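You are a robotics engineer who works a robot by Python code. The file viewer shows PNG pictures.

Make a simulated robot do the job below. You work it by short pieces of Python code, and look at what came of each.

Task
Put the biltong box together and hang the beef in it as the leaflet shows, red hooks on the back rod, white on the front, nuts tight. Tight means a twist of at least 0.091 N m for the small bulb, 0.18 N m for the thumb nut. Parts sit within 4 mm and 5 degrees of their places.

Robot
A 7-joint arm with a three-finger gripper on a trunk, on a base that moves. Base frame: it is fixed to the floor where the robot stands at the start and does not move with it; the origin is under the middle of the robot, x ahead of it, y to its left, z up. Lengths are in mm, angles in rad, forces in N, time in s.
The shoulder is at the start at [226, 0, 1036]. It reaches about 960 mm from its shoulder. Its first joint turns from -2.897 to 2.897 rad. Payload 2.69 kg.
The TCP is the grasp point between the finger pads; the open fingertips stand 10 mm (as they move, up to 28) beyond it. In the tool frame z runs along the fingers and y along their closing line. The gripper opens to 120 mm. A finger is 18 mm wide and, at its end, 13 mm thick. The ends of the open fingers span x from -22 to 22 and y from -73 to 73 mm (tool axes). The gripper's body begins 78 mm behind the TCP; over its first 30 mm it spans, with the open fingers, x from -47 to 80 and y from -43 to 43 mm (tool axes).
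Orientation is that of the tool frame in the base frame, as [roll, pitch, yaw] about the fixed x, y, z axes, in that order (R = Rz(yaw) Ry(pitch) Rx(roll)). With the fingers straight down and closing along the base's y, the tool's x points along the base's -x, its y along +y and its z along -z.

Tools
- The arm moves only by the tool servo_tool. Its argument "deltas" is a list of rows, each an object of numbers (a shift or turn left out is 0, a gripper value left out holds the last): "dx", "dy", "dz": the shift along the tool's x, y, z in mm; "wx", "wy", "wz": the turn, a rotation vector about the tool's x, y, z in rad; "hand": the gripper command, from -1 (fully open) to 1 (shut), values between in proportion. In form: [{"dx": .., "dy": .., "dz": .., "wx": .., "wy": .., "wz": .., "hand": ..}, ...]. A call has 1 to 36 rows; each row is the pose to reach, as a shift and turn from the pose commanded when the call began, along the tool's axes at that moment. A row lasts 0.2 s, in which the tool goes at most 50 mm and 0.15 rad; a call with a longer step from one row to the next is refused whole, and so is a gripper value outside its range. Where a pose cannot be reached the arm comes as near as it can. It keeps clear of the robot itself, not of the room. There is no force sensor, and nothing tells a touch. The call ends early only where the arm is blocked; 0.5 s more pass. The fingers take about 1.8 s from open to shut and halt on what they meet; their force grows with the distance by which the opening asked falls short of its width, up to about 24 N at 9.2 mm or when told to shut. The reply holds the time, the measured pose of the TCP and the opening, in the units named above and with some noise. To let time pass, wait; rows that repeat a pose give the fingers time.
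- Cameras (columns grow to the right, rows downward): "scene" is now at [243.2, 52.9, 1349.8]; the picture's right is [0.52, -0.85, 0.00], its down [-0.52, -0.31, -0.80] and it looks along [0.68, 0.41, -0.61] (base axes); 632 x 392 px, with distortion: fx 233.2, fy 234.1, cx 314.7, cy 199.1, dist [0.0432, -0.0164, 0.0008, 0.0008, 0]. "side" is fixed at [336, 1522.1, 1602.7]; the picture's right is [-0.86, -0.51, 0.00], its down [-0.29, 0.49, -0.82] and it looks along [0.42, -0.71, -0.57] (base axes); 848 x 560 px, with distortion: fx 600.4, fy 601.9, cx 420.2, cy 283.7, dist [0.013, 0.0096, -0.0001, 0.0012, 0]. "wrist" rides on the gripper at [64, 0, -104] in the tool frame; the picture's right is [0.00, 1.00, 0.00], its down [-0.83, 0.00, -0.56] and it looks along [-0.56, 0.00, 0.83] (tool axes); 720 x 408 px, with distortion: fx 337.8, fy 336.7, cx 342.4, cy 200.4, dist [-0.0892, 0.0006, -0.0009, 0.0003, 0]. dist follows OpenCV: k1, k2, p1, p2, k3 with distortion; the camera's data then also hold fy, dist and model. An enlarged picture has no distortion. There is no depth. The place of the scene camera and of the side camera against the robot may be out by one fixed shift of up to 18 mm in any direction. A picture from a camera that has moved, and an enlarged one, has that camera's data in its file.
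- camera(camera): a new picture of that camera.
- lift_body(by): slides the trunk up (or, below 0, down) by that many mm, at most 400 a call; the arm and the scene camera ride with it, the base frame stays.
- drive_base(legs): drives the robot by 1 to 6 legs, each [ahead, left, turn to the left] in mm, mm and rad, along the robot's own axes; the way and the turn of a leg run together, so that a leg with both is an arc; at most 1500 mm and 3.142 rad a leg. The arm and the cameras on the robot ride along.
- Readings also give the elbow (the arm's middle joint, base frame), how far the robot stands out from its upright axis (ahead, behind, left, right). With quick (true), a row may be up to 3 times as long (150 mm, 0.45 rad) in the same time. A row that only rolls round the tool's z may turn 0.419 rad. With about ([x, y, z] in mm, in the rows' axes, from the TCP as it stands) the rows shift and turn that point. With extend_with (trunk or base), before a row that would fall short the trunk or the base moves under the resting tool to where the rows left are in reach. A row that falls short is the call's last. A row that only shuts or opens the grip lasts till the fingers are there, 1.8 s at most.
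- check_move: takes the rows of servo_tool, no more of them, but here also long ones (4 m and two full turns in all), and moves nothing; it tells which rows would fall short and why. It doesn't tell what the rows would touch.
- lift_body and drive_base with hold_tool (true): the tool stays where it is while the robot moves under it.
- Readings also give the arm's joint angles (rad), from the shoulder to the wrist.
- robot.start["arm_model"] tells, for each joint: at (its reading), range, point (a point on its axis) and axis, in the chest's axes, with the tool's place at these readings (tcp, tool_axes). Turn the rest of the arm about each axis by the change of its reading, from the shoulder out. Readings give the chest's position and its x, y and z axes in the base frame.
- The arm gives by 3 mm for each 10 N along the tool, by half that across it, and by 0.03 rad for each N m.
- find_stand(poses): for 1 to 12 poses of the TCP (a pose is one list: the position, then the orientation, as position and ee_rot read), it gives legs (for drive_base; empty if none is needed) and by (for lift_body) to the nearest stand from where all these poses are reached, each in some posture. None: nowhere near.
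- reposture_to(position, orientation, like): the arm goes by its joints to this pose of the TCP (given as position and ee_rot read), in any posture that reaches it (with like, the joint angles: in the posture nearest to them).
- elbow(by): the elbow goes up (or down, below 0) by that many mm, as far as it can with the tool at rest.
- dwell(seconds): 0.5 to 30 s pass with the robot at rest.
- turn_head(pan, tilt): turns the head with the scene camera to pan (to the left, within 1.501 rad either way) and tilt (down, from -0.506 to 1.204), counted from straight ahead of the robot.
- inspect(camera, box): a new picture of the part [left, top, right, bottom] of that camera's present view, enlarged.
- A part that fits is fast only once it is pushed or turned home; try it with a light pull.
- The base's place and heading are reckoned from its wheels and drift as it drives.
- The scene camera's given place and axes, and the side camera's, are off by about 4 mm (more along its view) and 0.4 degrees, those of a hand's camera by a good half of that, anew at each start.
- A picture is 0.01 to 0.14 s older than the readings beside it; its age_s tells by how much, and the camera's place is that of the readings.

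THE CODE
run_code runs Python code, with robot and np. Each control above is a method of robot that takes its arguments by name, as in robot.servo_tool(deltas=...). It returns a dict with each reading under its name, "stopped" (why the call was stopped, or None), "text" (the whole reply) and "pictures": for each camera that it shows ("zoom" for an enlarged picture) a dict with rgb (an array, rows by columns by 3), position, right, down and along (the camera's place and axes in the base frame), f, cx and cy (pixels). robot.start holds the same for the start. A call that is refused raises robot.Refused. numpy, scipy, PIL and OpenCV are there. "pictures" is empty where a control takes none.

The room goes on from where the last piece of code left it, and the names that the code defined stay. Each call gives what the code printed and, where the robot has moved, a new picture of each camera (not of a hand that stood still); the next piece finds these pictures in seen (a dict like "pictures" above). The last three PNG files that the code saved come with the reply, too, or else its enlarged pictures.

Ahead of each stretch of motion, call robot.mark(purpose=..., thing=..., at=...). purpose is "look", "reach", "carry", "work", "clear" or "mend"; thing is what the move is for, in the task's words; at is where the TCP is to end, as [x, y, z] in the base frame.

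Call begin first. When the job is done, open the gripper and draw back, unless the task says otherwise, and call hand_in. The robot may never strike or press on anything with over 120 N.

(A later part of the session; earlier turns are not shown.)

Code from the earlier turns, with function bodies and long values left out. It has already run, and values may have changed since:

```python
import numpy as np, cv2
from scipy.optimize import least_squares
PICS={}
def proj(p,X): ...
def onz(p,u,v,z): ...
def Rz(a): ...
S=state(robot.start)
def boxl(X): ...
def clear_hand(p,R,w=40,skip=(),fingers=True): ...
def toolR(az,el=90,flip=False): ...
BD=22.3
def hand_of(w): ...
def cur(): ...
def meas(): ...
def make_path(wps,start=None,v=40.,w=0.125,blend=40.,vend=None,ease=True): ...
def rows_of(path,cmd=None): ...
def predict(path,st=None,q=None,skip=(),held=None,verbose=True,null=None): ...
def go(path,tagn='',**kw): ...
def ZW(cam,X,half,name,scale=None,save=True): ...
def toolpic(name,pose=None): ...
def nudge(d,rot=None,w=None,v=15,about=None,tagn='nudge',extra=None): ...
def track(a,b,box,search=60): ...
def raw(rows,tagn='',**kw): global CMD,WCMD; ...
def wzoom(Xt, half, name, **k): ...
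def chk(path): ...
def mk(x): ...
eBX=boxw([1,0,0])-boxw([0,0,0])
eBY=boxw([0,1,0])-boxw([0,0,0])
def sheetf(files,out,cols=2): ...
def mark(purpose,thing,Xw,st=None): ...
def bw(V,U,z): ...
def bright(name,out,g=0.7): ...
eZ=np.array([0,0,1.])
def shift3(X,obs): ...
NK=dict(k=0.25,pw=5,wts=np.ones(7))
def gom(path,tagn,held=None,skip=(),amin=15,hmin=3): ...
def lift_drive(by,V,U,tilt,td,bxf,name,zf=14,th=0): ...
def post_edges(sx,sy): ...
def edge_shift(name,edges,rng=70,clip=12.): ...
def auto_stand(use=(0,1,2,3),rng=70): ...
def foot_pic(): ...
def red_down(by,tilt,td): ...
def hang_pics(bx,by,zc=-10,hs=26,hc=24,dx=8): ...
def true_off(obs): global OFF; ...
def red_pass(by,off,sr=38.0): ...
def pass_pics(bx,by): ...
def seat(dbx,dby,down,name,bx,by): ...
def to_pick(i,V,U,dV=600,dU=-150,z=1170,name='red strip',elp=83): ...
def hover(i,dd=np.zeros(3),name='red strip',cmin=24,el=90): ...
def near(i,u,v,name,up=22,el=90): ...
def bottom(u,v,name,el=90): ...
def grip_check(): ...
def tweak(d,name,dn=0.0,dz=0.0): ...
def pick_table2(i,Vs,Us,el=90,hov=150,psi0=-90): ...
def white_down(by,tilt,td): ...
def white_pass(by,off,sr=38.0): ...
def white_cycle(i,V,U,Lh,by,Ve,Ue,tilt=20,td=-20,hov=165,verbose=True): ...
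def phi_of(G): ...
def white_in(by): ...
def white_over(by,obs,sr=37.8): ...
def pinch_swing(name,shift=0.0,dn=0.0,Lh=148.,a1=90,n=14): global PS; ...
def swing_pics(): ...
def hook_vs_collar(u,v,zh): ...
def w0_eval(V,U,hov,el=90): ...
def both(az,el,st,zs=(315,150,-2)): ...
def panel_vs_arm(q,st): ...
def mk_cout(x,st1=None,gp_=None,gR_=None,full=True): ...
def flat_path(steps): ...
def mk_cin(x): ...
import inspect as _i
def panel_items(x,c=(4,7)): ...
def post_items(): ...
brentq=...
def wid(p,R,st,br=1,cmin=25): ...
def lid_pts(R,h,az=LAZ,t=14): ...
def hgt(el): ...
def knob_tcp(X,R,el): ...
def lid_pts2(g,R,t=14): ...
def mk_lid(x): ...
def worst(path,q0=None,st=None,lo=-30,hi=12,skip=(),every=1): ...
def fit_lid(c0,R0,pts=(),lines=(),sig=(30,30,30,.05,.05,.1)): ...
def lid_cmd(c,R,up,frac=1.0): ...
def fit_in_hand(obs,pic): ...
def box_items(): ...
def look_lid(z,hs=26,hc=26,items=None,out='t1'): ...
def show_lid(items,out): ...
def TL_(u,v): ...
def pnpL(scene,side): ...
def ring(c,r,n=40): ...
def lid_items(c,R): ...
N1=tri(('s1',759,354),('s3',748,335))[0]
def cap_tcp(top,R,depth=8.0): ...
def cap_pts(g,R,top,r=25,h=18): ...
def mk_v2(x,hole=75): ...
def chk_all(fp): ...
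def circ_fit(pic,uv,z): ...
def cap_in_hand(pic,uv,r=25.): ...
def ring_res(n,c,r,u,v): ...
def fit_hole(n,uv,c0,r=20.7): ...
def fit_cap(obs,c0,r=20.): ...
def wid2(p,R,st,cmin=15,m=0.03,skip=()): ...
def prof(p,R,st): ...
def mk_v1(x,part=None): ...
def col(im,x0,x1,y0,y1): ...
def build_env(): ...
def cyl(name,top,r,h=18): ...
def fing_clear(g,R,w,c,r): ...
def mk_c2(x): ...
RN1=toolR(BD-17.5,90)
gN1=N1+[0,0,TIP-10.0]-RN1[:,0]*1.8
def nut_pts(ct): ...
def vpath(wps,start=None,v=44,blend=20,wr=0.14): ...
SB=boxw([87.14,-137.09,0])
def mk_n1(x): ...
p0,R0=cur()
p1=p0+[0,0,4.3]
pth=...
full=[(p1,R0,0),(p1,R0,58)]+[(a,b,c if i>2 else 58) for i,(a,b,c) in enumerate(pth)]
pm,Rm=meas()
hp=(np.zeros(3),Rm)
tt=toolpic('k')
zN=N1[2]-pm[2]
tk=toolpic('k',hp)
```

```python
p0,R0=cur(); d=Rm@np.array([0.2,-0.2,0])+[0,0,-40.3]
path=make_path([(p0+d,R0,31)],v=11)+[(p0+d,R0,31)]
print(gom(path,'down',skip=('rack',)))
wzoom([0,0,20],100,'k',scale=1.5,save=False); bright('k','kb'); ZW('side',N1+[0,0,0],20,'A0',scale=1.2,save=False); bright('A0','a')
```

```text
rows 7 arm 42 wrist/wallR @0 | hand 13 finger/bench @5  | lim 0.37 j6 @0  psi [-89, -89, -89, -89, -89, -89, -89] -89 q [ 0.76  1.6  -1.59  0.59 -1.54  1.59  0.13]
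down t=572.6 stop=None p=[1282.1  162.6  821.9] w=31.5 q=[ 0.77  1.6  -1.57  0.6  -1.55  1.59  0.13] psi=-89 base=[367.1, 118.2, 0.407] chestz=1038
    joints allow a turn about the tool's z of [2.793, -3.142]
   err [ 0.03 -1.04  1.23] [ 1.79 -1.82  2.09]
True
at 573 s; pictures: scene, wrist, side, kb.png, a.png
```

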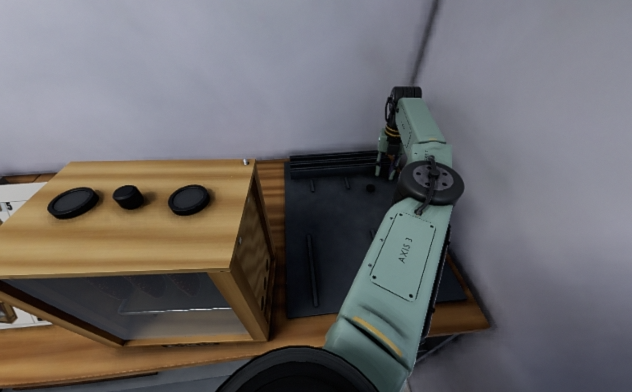

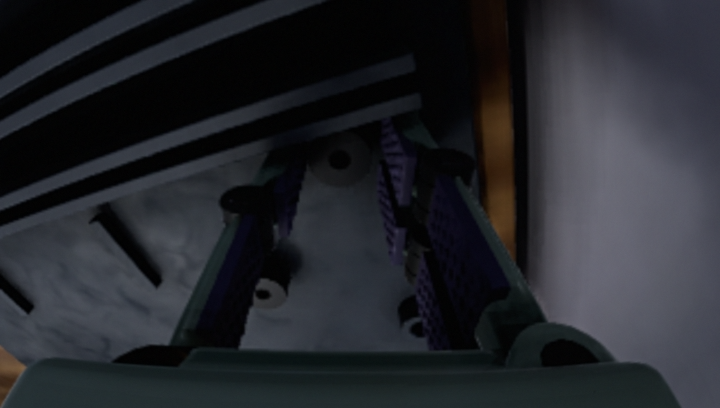

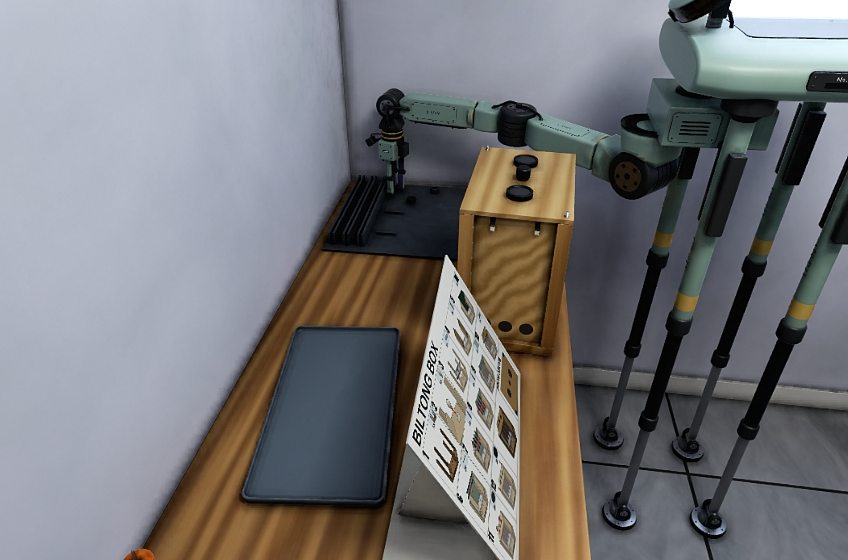

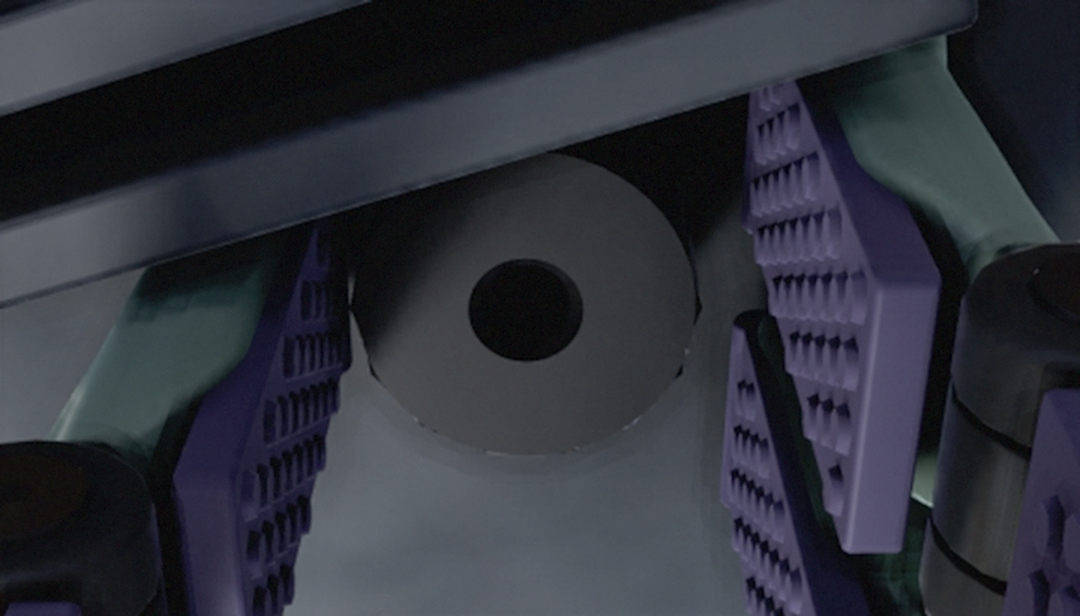

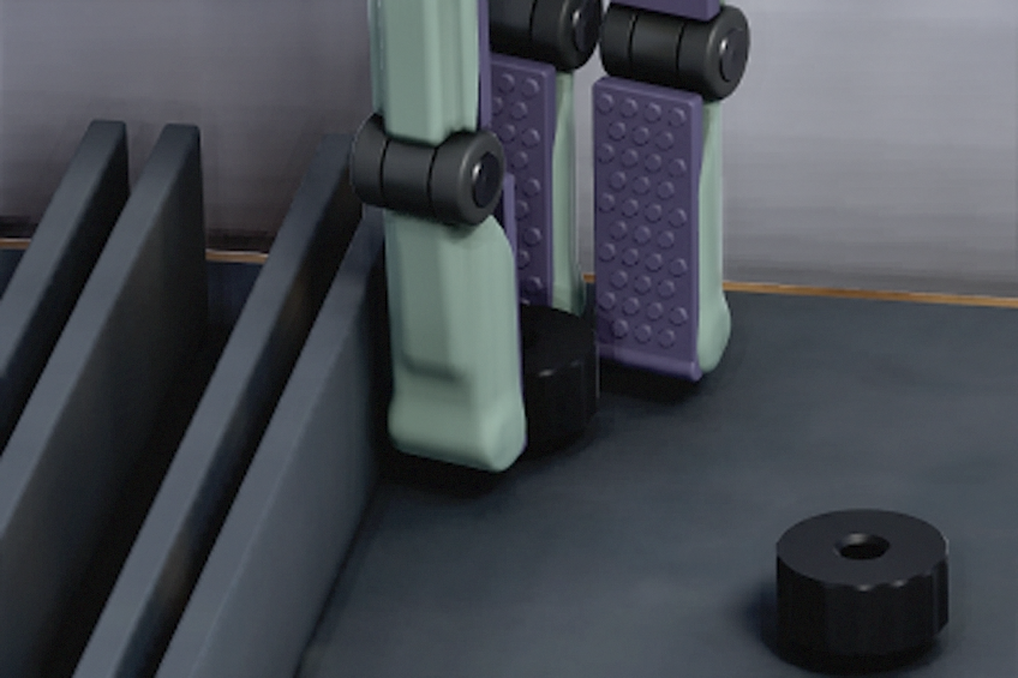

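```python
p0,R0=cur(); print(go([(p0,R0,0),(p0,R0,0)],'grip'))
wzoom([0,0,20],100,'k',scale=1.5,save=False); bright('k','kb')
def spin_path(pts,az0,az1,i0,i1,start,w=0,v=44,blend=20,wend=None):
    R=toolR(BD+az0,90); P=[x[0] for x in make_path([(p,R,w) for p in pts],start=(start,R),v=v,blend=blend)]; n=len(P); i1=n-i1
    out=[]
    for i,p in enumerate(P):
        f=np.clip((i+1-i0)/(i1-i0),0,1); out.append((p,toolR(BD+az0+f*(az1-az0),90),w if wend is None else w+(wend-w)*f))
    print('rows',n,'roll per row %.2f'%(np.radians(abs(az1-az0))/(i1-i0))); return out
ct=np.array([1.0,0,18.]); NG=nut_pts(ct); AZB=226
top=SB+[0,0,19.2+17.5]-toolR(BD+AZB,90)@ct; print(boxl(top))
path=spin_path([p0+[0,0,45]+bw(-3,0,0),bw(1010,-90,1120),top+bw(22,-45,7),top+[0,0,6]],-17.5,AZB,2,1,p0)
predict(path,held=NG,skip=('bench','rack'),null=NK); print(chk(path)); worst(path,every=2,lo=-15)
```

```text
grip t=573.6 stop=None p=[1282.1  162.6  822. ] w=26.6 q=[ 0.77  1.6  -1.57  0.6  -1.55  1.59  0.13] psi=-89 base=[367.1, 118.2, 0.407] chestz=1038
    joints allow a turn about the tool's z of [2.793, -3.142]
   err [ 0.03 -1.04  1.33] [ 1.79 -1.82  2.09]
True
[  87.78 -136.32   54.7 ]
rows 16 roll per row 0.33
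  rows 16 arm 43 wrist/wallR @0 | hand 13 finger/studBR @15 | held 7 studBR @15 | lim 0.00 j6 @12  psi [-89, -89, -89, -89, -90, -91, -91, -90] -89 q [ 0.89  2.02 -0.92  1.85 -0.9   1.99 -2.69]
  check: would fall short: row 12, 13, 14, 15, 16 (row 12: joint 2, 7 at its end (1 is at the shoulder); short by 9.0 mm and 1.065 rad; another posture of the arm reaches the last pose; with extend_with the robot looks for a place from which the rows are in reach)
False
-89:43 wrist/wallR@-104 | -88:69 fore/wallR@-95 | -88:64 elbow/wallR@-101 | -88:58 elbow/wallR@-101 | -89:62 elbow/wallR@-93 | -91:76 elbow/wallR@-91 | -90:94 elbow/wallR@-88 | -90:107 upper/postFR@-90
at 574 s; pictures: scene, wrist, side, kb.png
```

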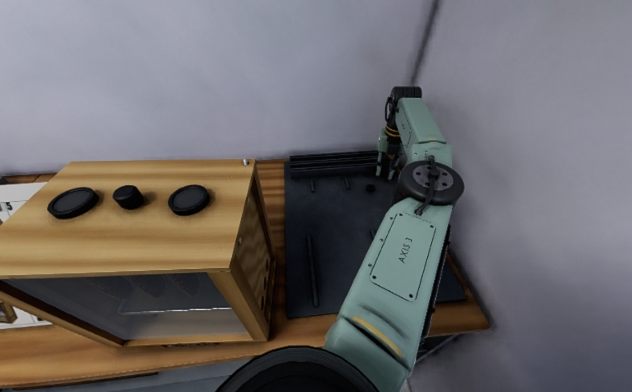

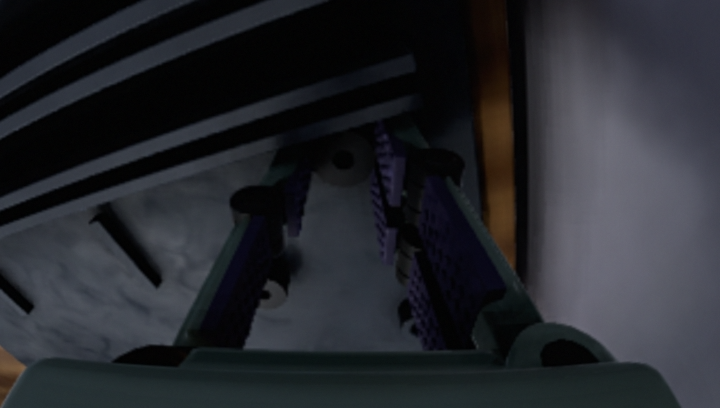

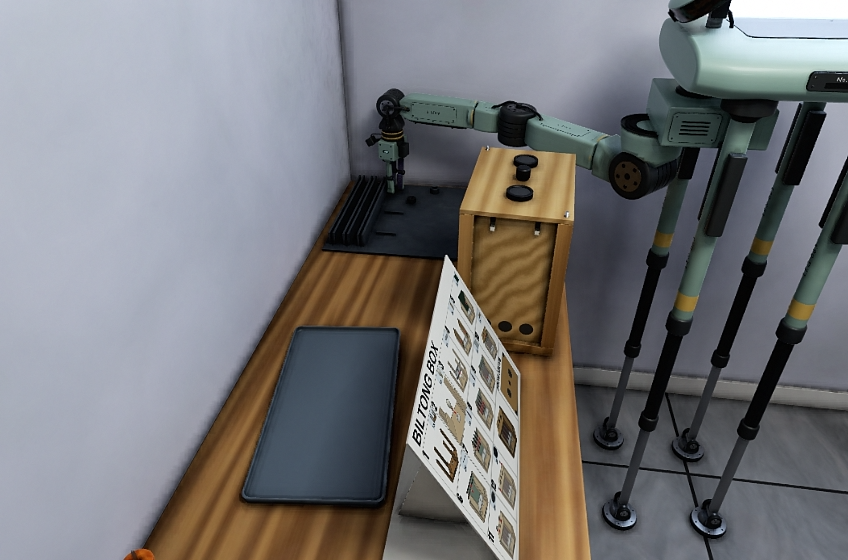

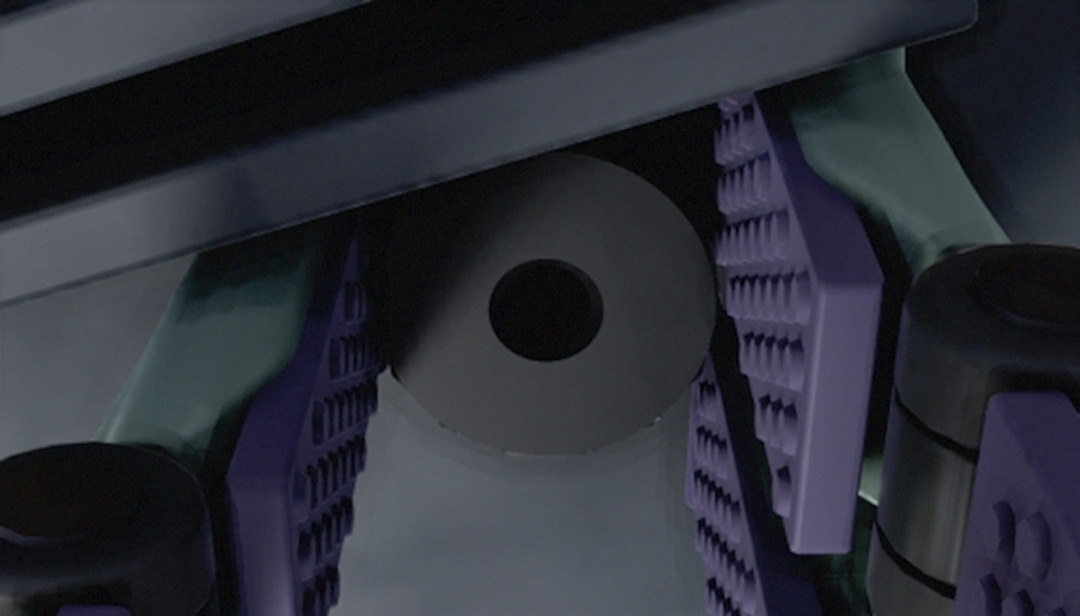

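```python
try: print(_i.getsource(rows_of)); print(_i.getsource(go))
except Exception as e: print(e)
def rows_un(path):
    rows=rows_of(path); prev=np.zeros(3)
    for r in rows:
        w=np.array([r.get('wx',0),r.get('wy',0),r.get('wz',0)]); a=np.linalg.norm(w)
        if a>1e-6:
            c=[w/a*(a+2*np.pi*k) for k in (-1,0,1)]; w=min(c,key=lambda x:np.linalg.norm(x-prev))
        r['wx'],r['wy'],r['wz']=map(float,w); prev=w
    return rows
rows=rows_un(path); print(rows[-1]); print(robot.check_move(deltas=rows)['text'][:400])
pm,Rm=meas(); tk=toolpic('k',(np.zeros(3),Rm))
for z in (-17,-18,-19):
    c,r,e=circ_fit(tk,[(489,311),(604,311),(546,259),(546,362)],z); c2,r2,e2=circ_fit(tk,[(378,300),(720,300),(548,456),(548,152)],z); print(Rm.T@c,2*r,Rm.T@c2,2*r2)
```

```text
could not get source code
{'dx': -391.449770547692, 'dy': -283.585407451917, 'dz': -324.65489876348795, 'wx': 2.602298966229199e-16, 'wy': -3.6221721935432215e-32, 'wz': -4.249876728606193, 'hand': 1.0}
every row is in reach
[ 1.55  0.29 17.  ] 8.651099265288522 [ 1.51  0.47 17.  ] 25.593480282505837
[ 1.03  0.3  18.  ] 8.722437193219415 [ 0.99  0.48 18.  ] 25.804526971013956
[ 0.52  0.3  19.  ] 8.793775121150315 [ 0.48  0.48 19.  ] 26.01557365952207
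at 574 s; pictures: scene, wrist, side
```

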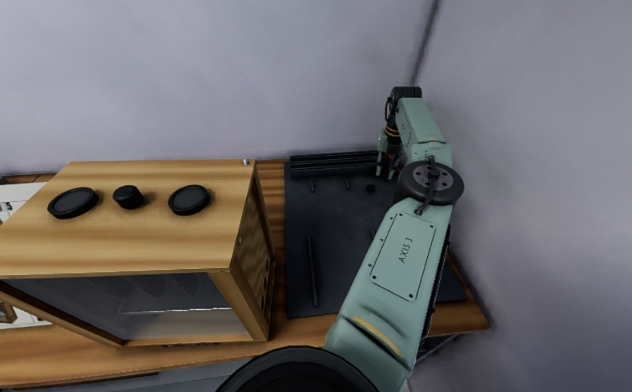

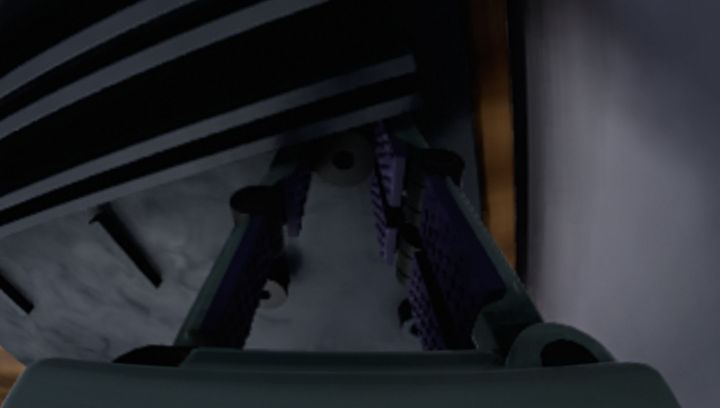

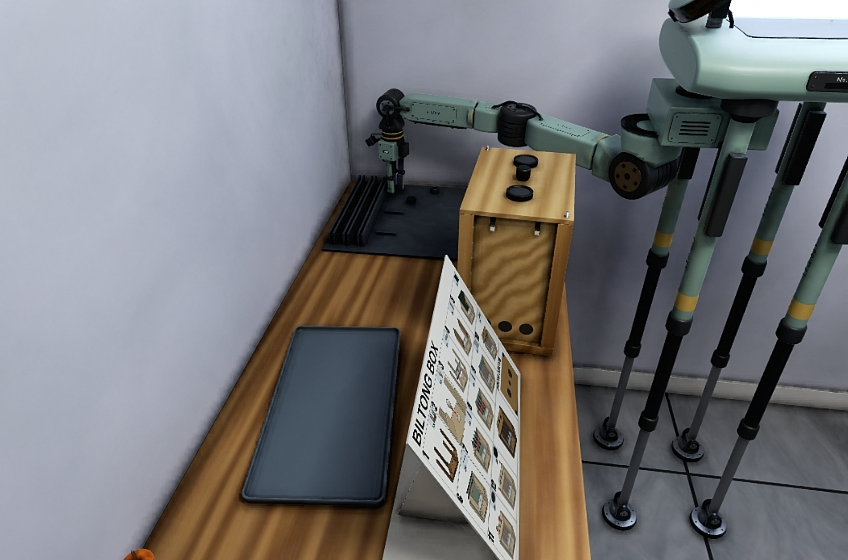

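```python
ct=np.array([0.6,0.35,18.8]); NG=nut_pts(ct); top=SB+[0,0,19.2+17.5]-toolR(BD+AZB,90)@ct
path=spin_path([p0+[0,0,45]+bw(-3,0,0),bw(1010,-90,1122),top+bw(22,-45,7),top+[0,0,6]],-17.5,AZB,2,1,p0)
predict(path,held=NG,skip=('bench','rack'),null=NK); rows=rows_un(path); t=robot.check_move(deltas=rows)['text']; print(t[:200])
if 'every row' in t and predict.res['held']>5:
    mark('carry','thumb nut',top)
    try:
        raw(rows,'carry')
        ZW('scene',SB+[0,0,24],24,'B0',scale=1.6,save=False); ZW('side',SB+[0,0,24],20,'A0',scale=1.2,save=False); bright('A0','a'); bright('B0','b')
        wzoom([0,0,35],130,'k',scale=1.5,save=False); bright('k','kb')
    except robot.Refused as e: print('refused',e)
```

```text
rows 16 roll per row 0.33
  rows 16 arm 43 wrist/wallR @0 | hand 14 finger/studBR @15 | held 7 studBR @15 | lim 0.00 j6 @11  psi [-89, -89, -89, -89, -90, -91, -91, -90] -89 q [ 0.89  2.02 -0.92  1.84 -0.9   1.99 -2.69]
every row is in reach
refused row 3 steps farther than a row can; nothing moved
at 574 s; pictures: scene, wrist, side
```

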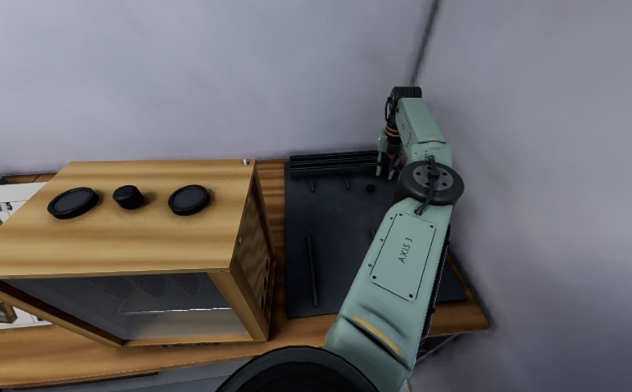

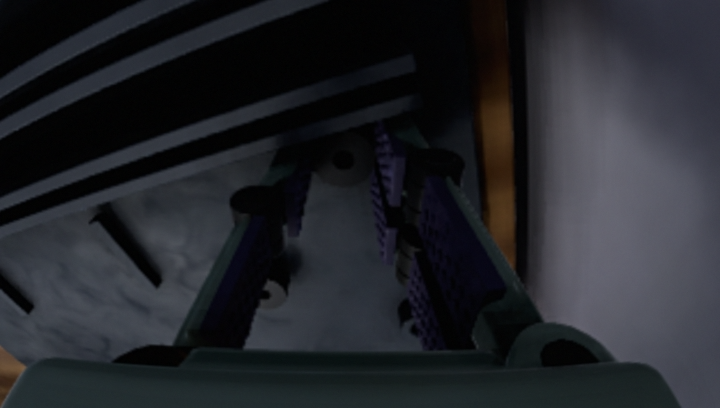

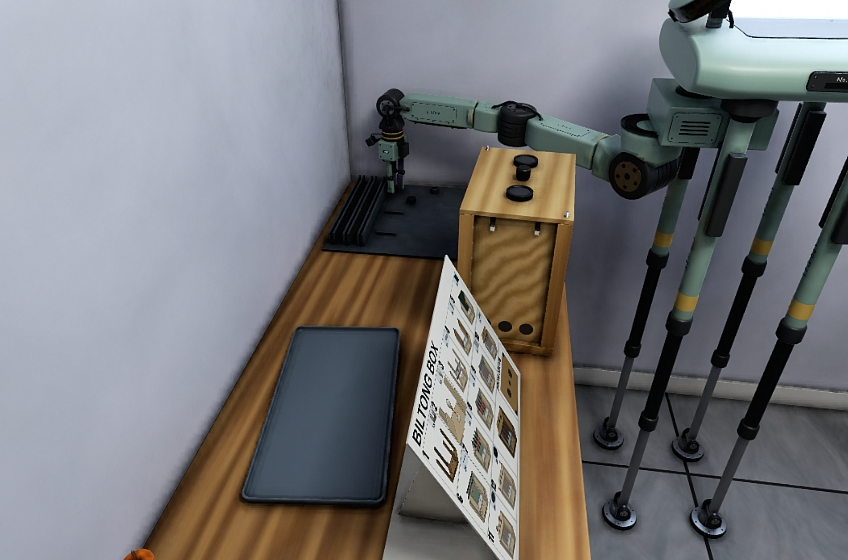

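```python
AZB=140; top=SB+[0,0,19.2+17.5]-toolR(BD+AZB,90)@ct
path=spin_path([p0+[0,0,45]+bw(-3,0,0),bw(1010,-90,1122),top+bw(22,-45,7),top+[0,0,6]],-17.5,AZB,2,0,p0,v=32)
predict(path,held=NG,skip=('bench','rack'),null=NK); rows=rows_un(path); t=robot.check_move(deltas=rows)['text']; print(t[:200])
if 'every row' in t and predict.res['held']>5:
    mark('carry','thumb nut',top)
    try:
        raw(rows,'carry')
        ZW('scene',SB+[0,0,24],24,'B0',scale=1.6,save=False); ZW('side',SB+[0,0,24],20,'A0',scale=1.2,save=False); bright('A0','a'); bright('B0','b')
        wzoom([0,0,35],130,'k',scale=1.5,save=False); bright('k','kb')
    except robot.Refused as e: print('refused',e)
```

```text
rows 21 roll per row 0.14
  rows 21 arm 43 wrist/wallR @0 | hand 14 finger/studBR @20 | held 6 studBR @19 | lim 0.04 j6 @20  psi [-89, -89, -87, -86, -86, -86, -85] -86 q [ 0.92  2.05 -0.93  1.85 -0.88  1.96 -1.22]
every row is in reach
carry t=578.3 stop=None p=[ 862.8  402.6 1147.9] w=26.6 q=[ 0.89  2.01 -0.9   1.84 -0.9   2.01 -1.18] psi=-90 base=[367.0, 118.2, 0.407] chestz=1037
    joints allow a turn about the tool's z of [4.189, -1.745]
   err [-0.88 -1.47  1.78] [-2.2  1.7  3.2]
at 578 s; pictures: scene, wrist, side, a.png, b.png, kb.png
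```

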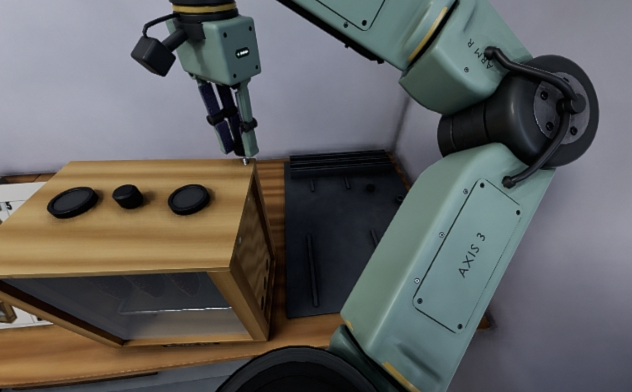

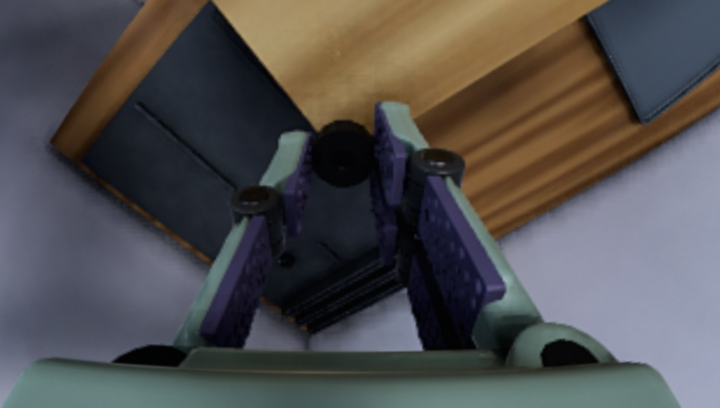

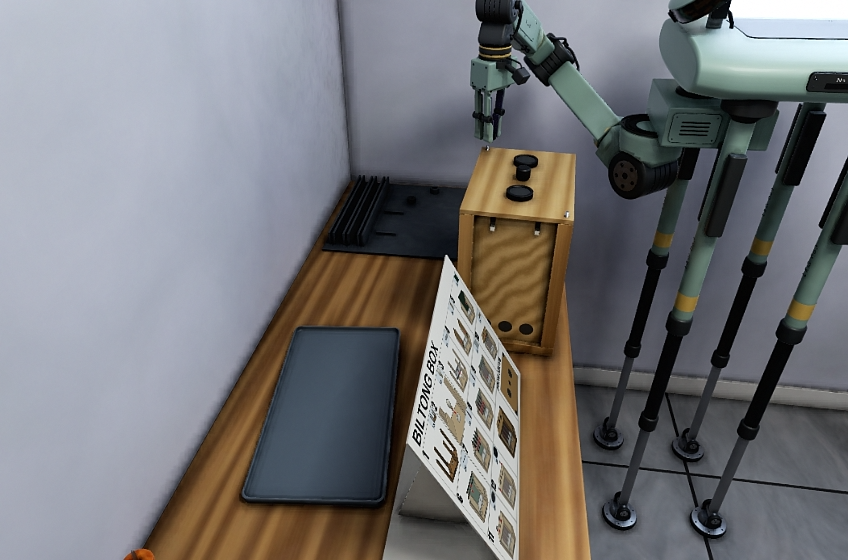

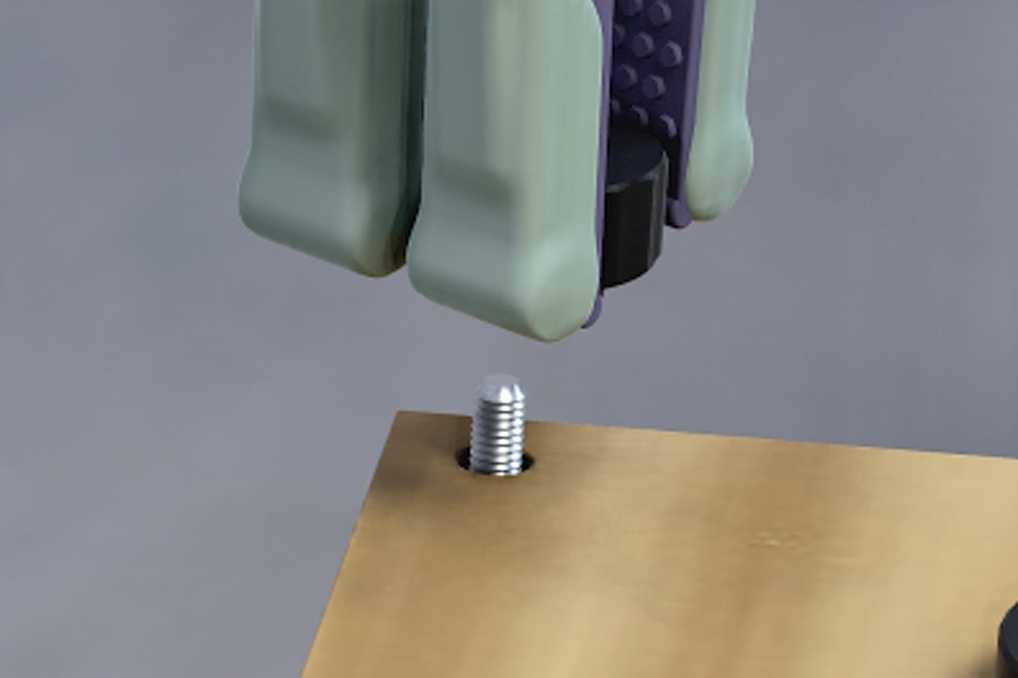

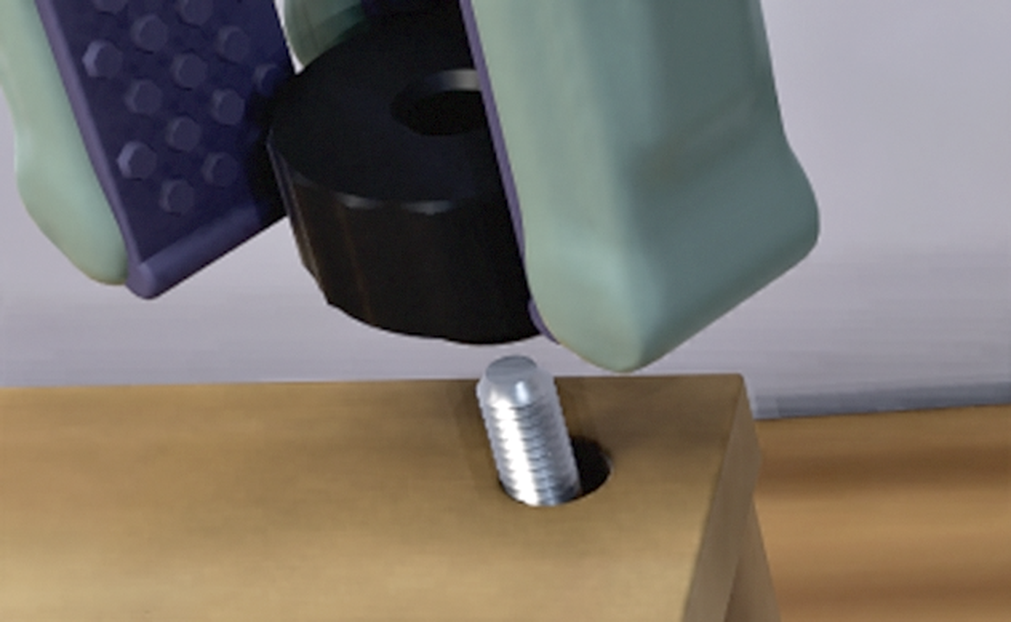

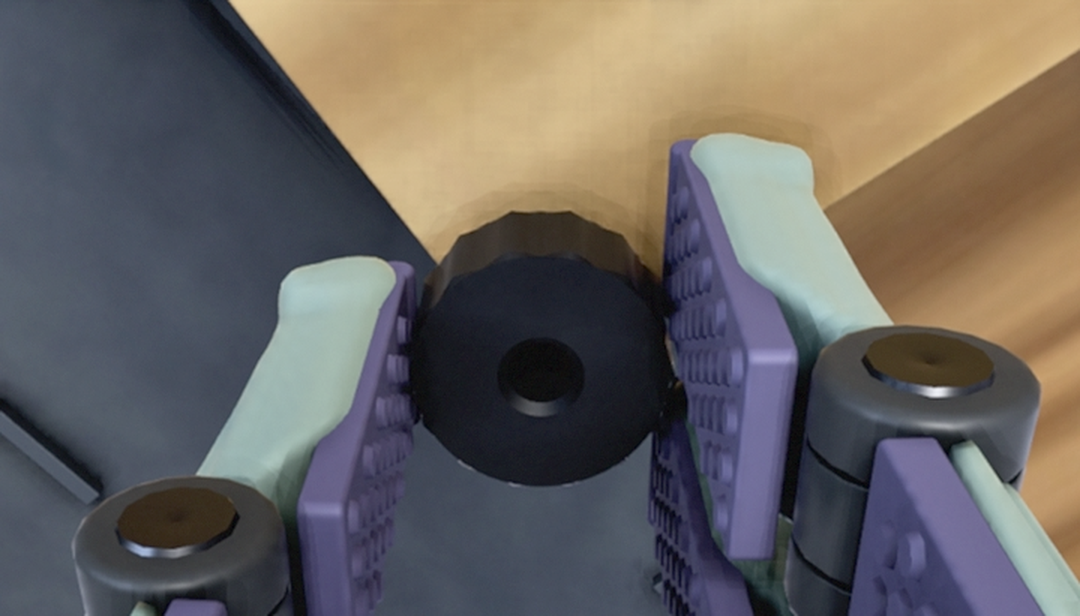

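```python
def pic_shift(n,X,u,v):
    "smallest world shift that makes X project to (u,v)"
    u0=proj(n,X)[0]; J=np.array([proj(n,X+e)[0]-u0 for e in np.eye(3)]).T; return np.linalg.pinv(J)@(np.array([u,v])-u0)
pm,Rm=meas(); ST=SB+[0,0,19.2]; sA=pic_shift('A0',ST,500,380); sB=pic_shift('B0',ST,512,368); print(sA,sB)
def fit_nut(ST,pts,lines=(),rings=()):
    "offset (box axes) of the nut's top centre from the stud tip; pts: (pic,shift,point in tool frame or None for the nut's top centre,u,v)"
    def C_(x): return ST+x[0]*eBX+x[1]*eBY+x[2]*eZ
    def res(x):
        r=[]
        for n,sh,L,u,v in pts: r+=list(proj(n,C_(x)+sh+(0 if L is None else Rm@(np.array(L)-ct)))[0]-(u,v))
        for n,sh,dz,rad,u,v in rings: r.append(ring_res(n,C_(x)+sh-[0,0,dz],rad,u,v))
        return np.array(r)
    f=least_squares(res,[0,0,24]); print('  nut',f.x.round(2),'res',f.fun.round(1)); return f.x
x=fit_nut(ST,[('B0',sB,None,453,102),('A0',sA,(22,13.3,27.3),590,324),('A0',sA,(9,-13.3,27.5),680,224),('B0',sB,(22,13.3,27.3),150,294)],rings=[('A0',sA,0,13.1,669,160),('A0',sA,0,13.1,612,190),('B0',sB,0,13.1,267,140),('B0',sB,0,13.1,400,204)])
# wrist view: lid edges
tk=toolpic('k',(np.zeros(3),Rm))
for h in (x[2]+10.2+ct[2]+d_ for d_ in (-1,0,1)):
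    a,b,c,d=[onz(tk,u,v,-h) for u,v in [(227,0),(436,262),(826,207),(1080,50)]]; nc=Rm@ct
    print(round(h,1),'right edge y',(a-nc)@eBY,(b-nc)@eBY,'back edge x',(c-nc)@eBX,(d-nc)@eBX,' -> nut offset',round(12.9-(c-nc)@eBX,2),round(-13.9-(b-nc)@eBY,2))
```

```text
[0.17 0.06 0.04] [-0.8   0.38 -0.62]
  nut [-2.89 -1.77 25.5 ] res [  0.9   6.4   9.  -10.6  -4.8  -0.8  -7.5  -6.5  -9.6   4.7  -5.8   5.5]
53.5 right edge y -11.694862222263271 -11.715733708519455 back edge x 15.551938361270707 15.943013278688925  -> nut offset -2.65 -2.18
54.5 right edge y -12.002607316925783 -12.023611146846525 back edge x 15.975639744656073 16.36919442259807  -> nut offset -3.08 -1.88
55.5 right edge y -12.310352411588283 -12.331488585173595 back edge x 16.399341128041424 16.795375566507214  -> nut offset -3.5 -1.57
at 578 s; pictures: none, as the robot has not moved
```

```python
old={n:PICS[n]['rgb'].copy() for n in ('A0','B0','k')}
nudge(2.8*eBX+1.7*eBY-6*eZ,v=4)
ZW('scene',SB+[0,0,24],24,'B0',scale=1.6,save=False); ZW('side',SB+[0,0,24],20,'A0',scale=1.2,save=False); bright('A0','a'); bright('B0','b')
wzoom([0,0,35],130,'k',scale=1.5,save=False); bright('k','kb')
```

```text
nudge t=579.2 stop=None p=[ 865.4  405.8 1140.8] w=26.6 q=[ 0.88  2.   -0.92  1.85 -0.91  2.   -1.18] psi=-90 base=[367.1, 118.2, 0.407] chestz=1037
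    joints allow a turn about the tool's z of [4.189, -1.745]
   err [-0.36 -0.8   0.68] [-1.24  1.41  3.2 ]
at 579 s; pictures: scene, wrist, side, a.png, b.png, kb.png
```

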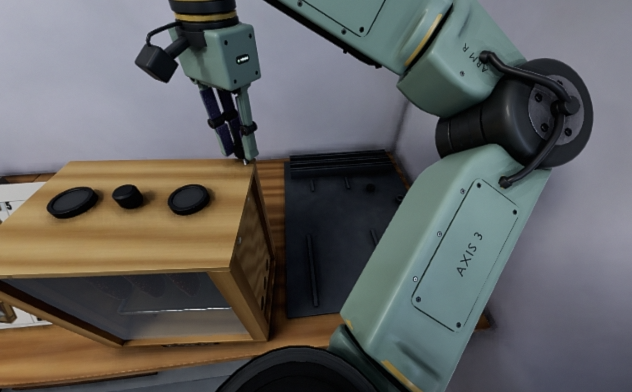

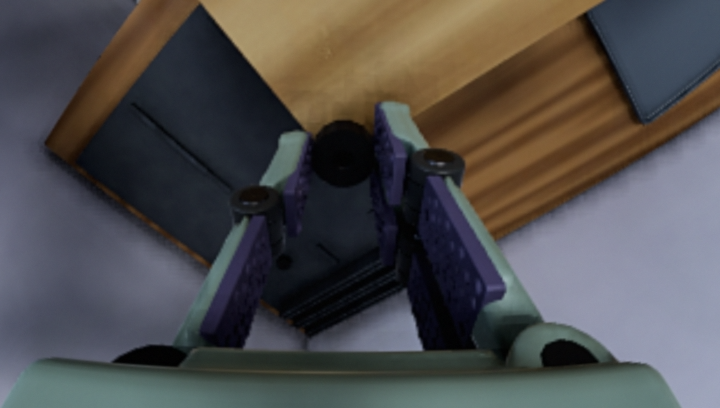

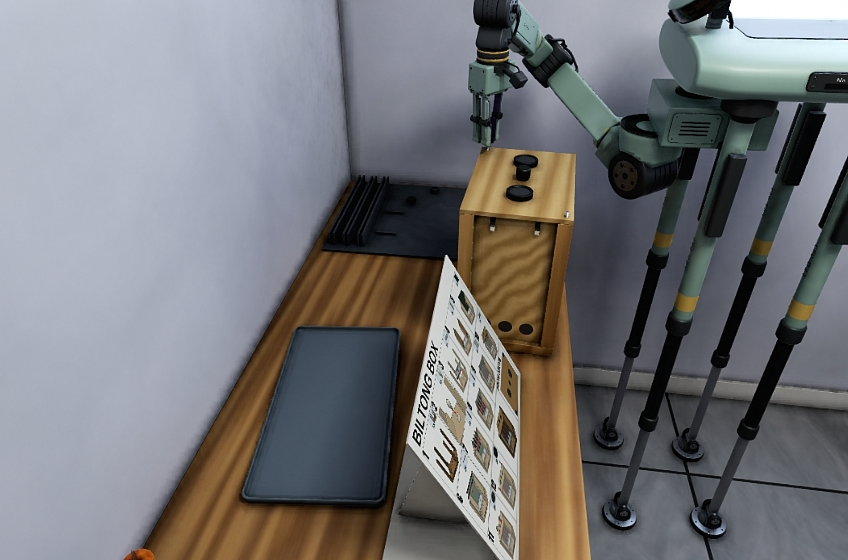

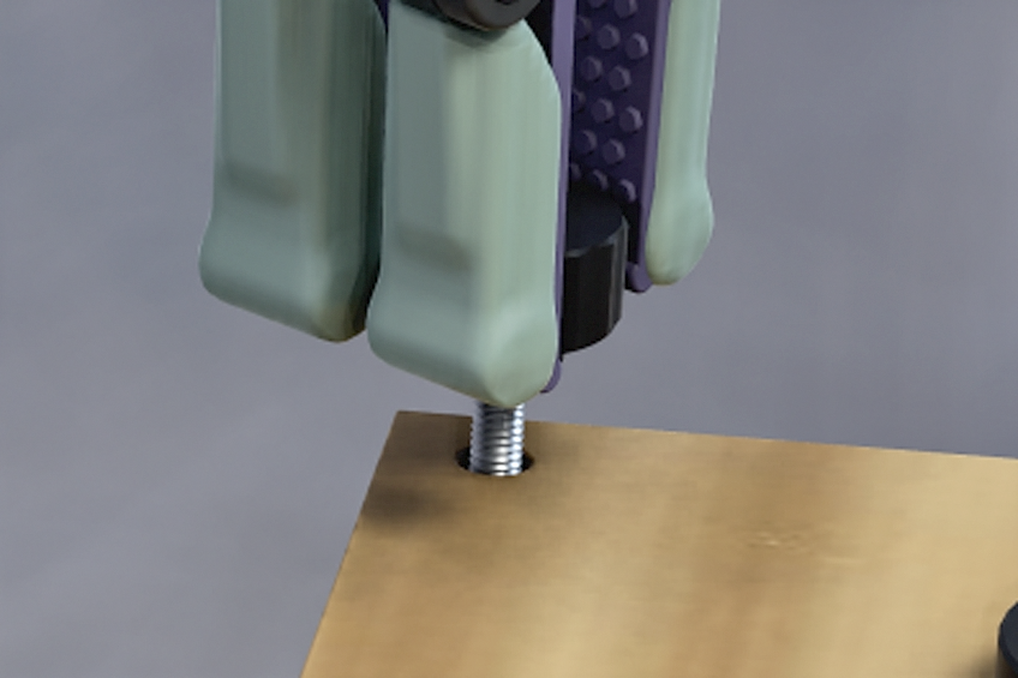

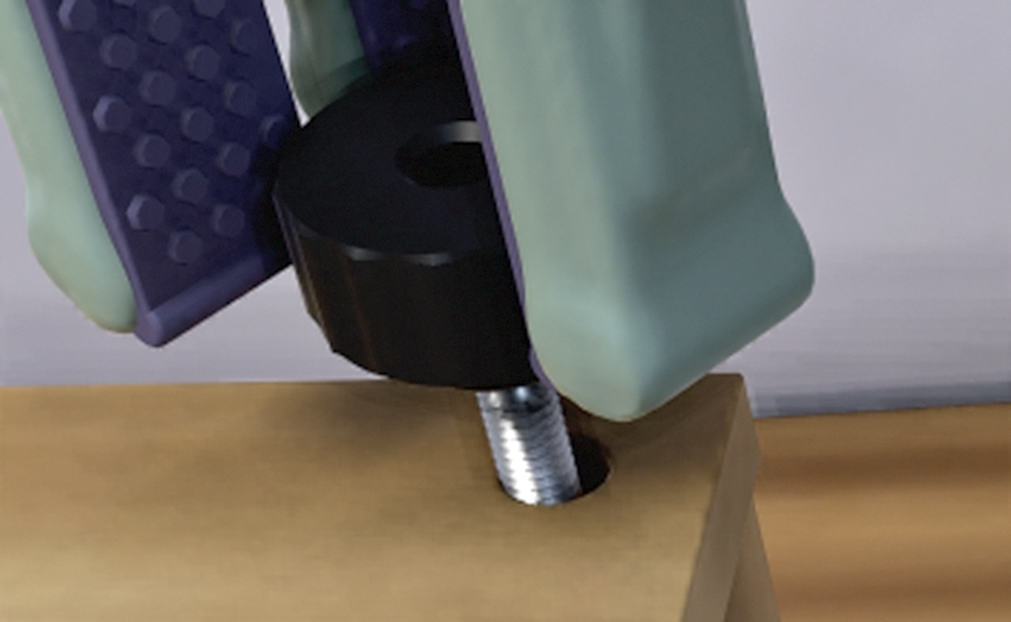

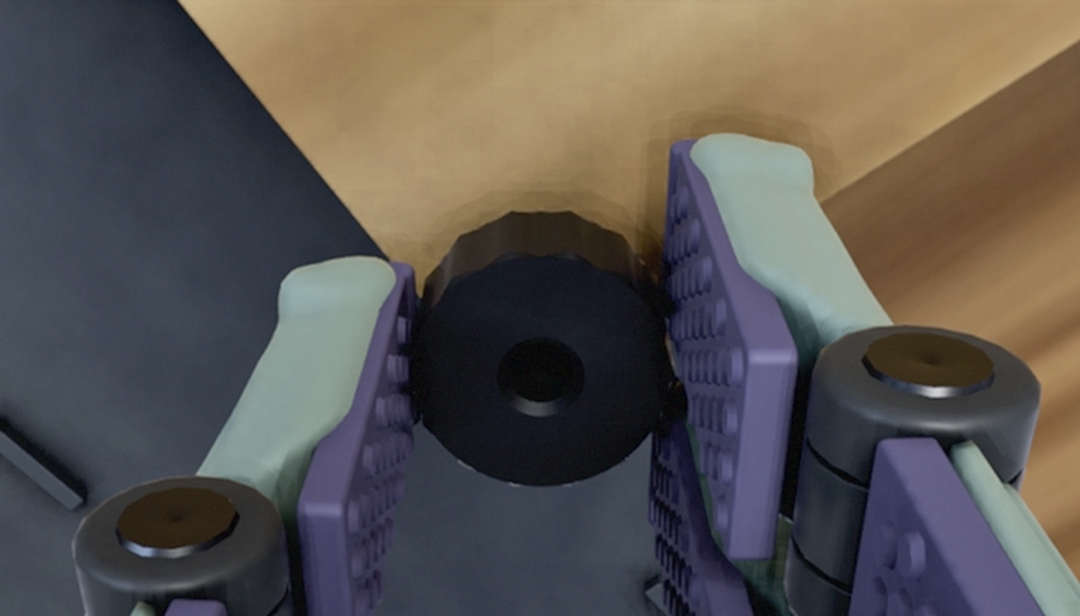

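```python
pm,Rm=meas()
x=fit_nut(ST,[('B0',sB,None,456,153),('A0',sA,(22,13.3,27.3),550,389),('A0',sA,(9,-13.3,27.5),640,290),('B0',sB,(22,13.3,27.3),157,343)],rings=[('A0',sA,0,13.1,629,226),('A0',sA,0,13.1,572,256),('B0',sB,0,13.1,274,190),('B0',sB,0,13.1,404,256)])
tk=toolpic('k',(np.zeros(3),Rm))
for h in (x[2]+10.2+ct[2]+d_ for d_ in (-1,0,1)):
    a,b,c,d=[onz(tk,u,v,-h) for u,v in [(179,0),(388,259),(818,204),(1080,41)]]; nc=Rm@ct
    print(round(h,1),' -> nut offset',round(12.9-(c-nc)@eBX,2),round(-13.9-(b-nc)@eBY,2))
```

```text
nut [ 0.86  0.35 18.41] res [ 0.3  7.6  8.6 -9.9 -4.7 -1.8 -6.  -6.9 -9.6  4.4 -4.6  5. ]
46.4  -> nut offset 1.16 -0.05
47.4  -> nut offset 0.75 0.29
48.4  -> nut offset 0.33 0.63
at 579 s; pictures: none, as the robot has not moved
```

```python
old={n:PICS[n]['rgb'].copy() for n in ('A0','B0','k')}; z_before=S['p'][2]
mark('work','thumb nut',SB+[0,0,45])
nudge(-0.4*eBX-0.2*eBY-5*eZ,v=2.5)
def look_nut(X=None,wr=False):
    X=SB if X is None else X
    ZW('scene',X+[0,0,24],24,'B0',scale=1.02,save=False); ZW('side',X+[0,0,24],20,'A0',scale=0.76,save=False); bright('A0','a'); bright('B0','b'); sheetf(['a','b'],'t1')
ZW('scene',SB+[0,0,24],24,'B0',scale=1.6,save=False); ZW('side',SB+[0,0,24],20,'A0',scale=1.2,save=False); bright('A0','a'); bright('B0','b')
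a=track(old['A0'],PICS['A0']['rgb'],(310,230,470,330),70); b=track(old['B0'],PICS['B0']['rgb'],(160,60,300,200),70); print(a,b)
shift3(SB+[0,0,37],[('A0',*(a[0]*1.2)),('B0',*(b[0]*1.6))])
```

```text
nudge t=580.3 stop=None p=[ 863.4  405.2 1136.4] w=26.6 q=[ 0.89  2.   -0.92  1.87 -0.92  1.99 -1.18] psi=-90 base=[367.1, 118.2, 0.407] chestz=1037
    joints allow a turn about the tool's z of [4.189, -1.745]
   err [-2.05 -1.08  1.28] [-1.24  1.41  1.2 ]
(array([ 6.88, 33.71]), 0.8304258584976196) (array([ 8.95, 41.84]), 0.9770111441612244)
  offset [-1.33 -0.24 -4.92] res [ 1.2  2.   0.3 -1.5]
at 580 s; pictures: scene, wrist, side, a.png, b.png
```

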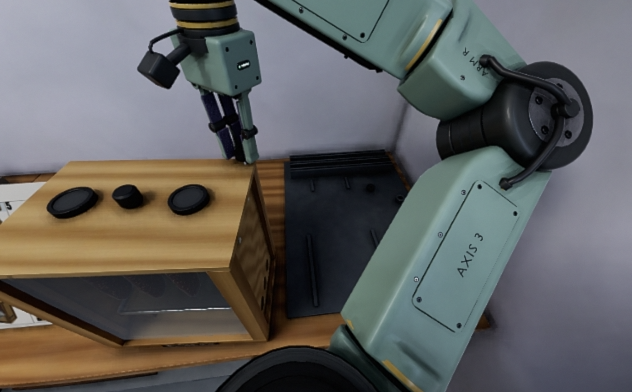

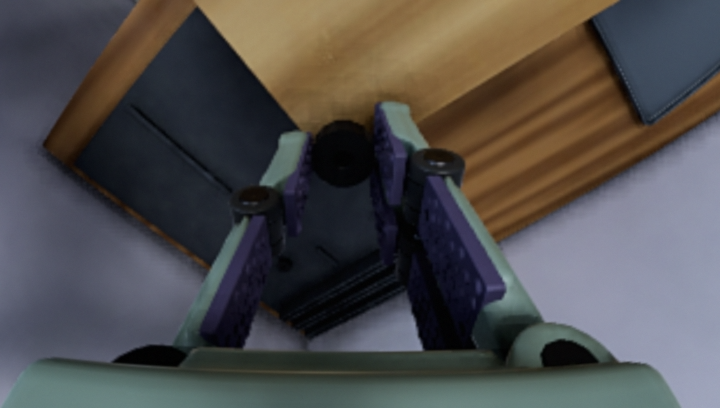

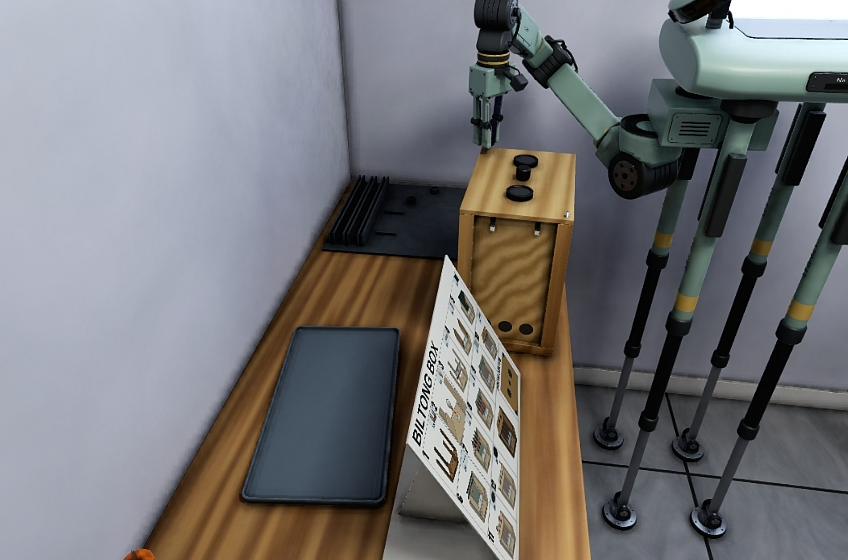

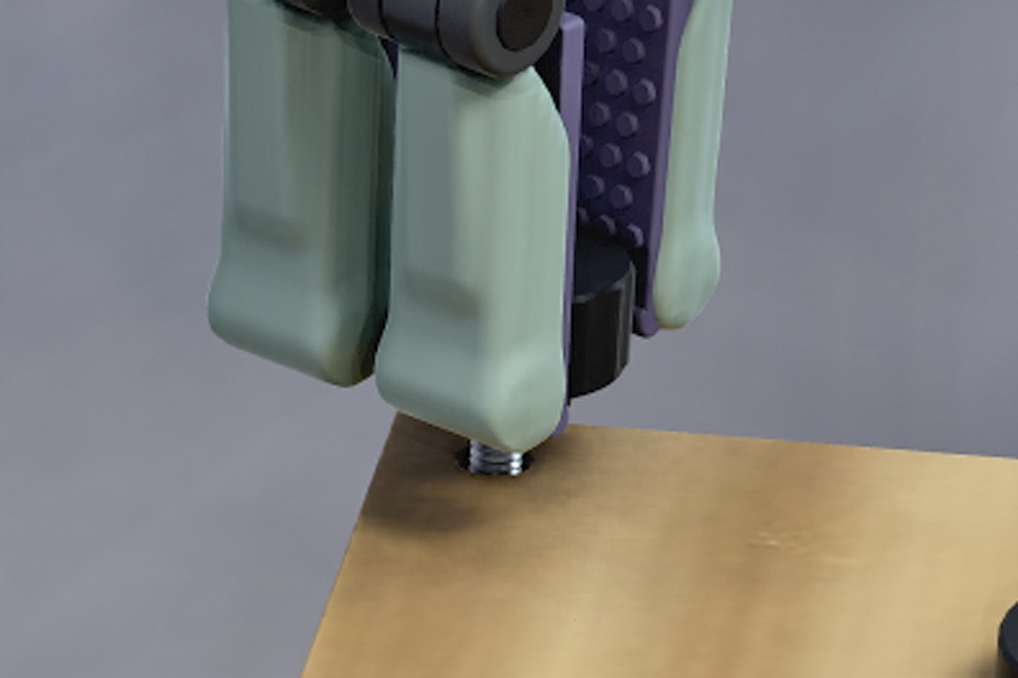

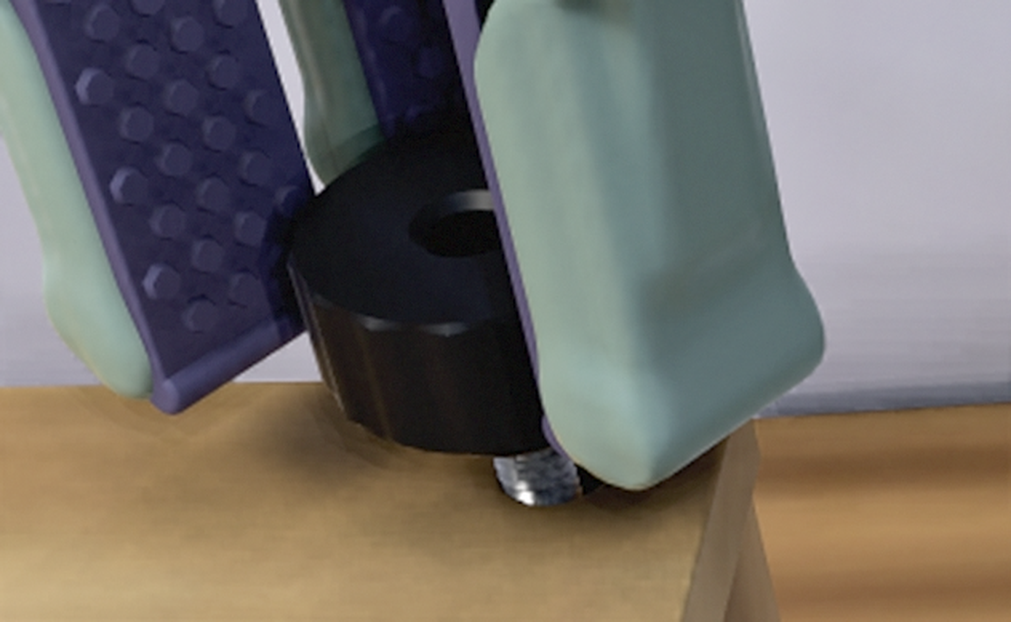

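```python
def screw_rows(ang,dz,c=(0,0),w=0,dz0=0.,step=0.41):
    n=int(np.ceil(abs(ang)/step)); rows=[]
    for i in range(n):
        a=ang*(i+1)/n; s=np.array(c[:2])-Rz(a)[:2,:2]@np.array(c[:2]); rows.append(dict(dx=float(s[0]),dy=float(s[1]),dz=float(dz0*min(1,(i+1)/2)+dz*(i+1)/n),wz=float(a),hand=hand_of(w)))
    return rows
rows=screw_rows(4.03,1.2,ct,dz0=1.6); t=robot.check_move(deltas=rows)['text']; print(t[:300])
if 'every row' in t:
    try: raw(rows,'screw')
    except robot.Refused as e: print('refused',e)
ZW('scene',SB+[0,0,24],24,'B0',scale=1.6,save=False); ZW('side',SB+[0,0,24],20,'A0',scale=1.2,save=False); bright('A0','a'); bright('B0','b')
wzoom([0,0,35],130,'k',scale=1.5,save=False); bright('k','kb')
```

```text
every row is in reach
screw t=582.8 stop=None p=[ 864.4  408.2 1134.5] w=26.6 q=[ 1.02  2.16 -1.01  1.87 -0.81  1.83  2.71] psi=-75 base=[367.1, 118.2, 0.407] chestz=1035
    joints allow a turn about the tool's z of [0.175, -5.76]
   err [-0.67  0.72  2.18] [2.   0.39 3.2 ]
at 583 s; pictures: scene, wrist, side, a.png, b.png, kb.png
```

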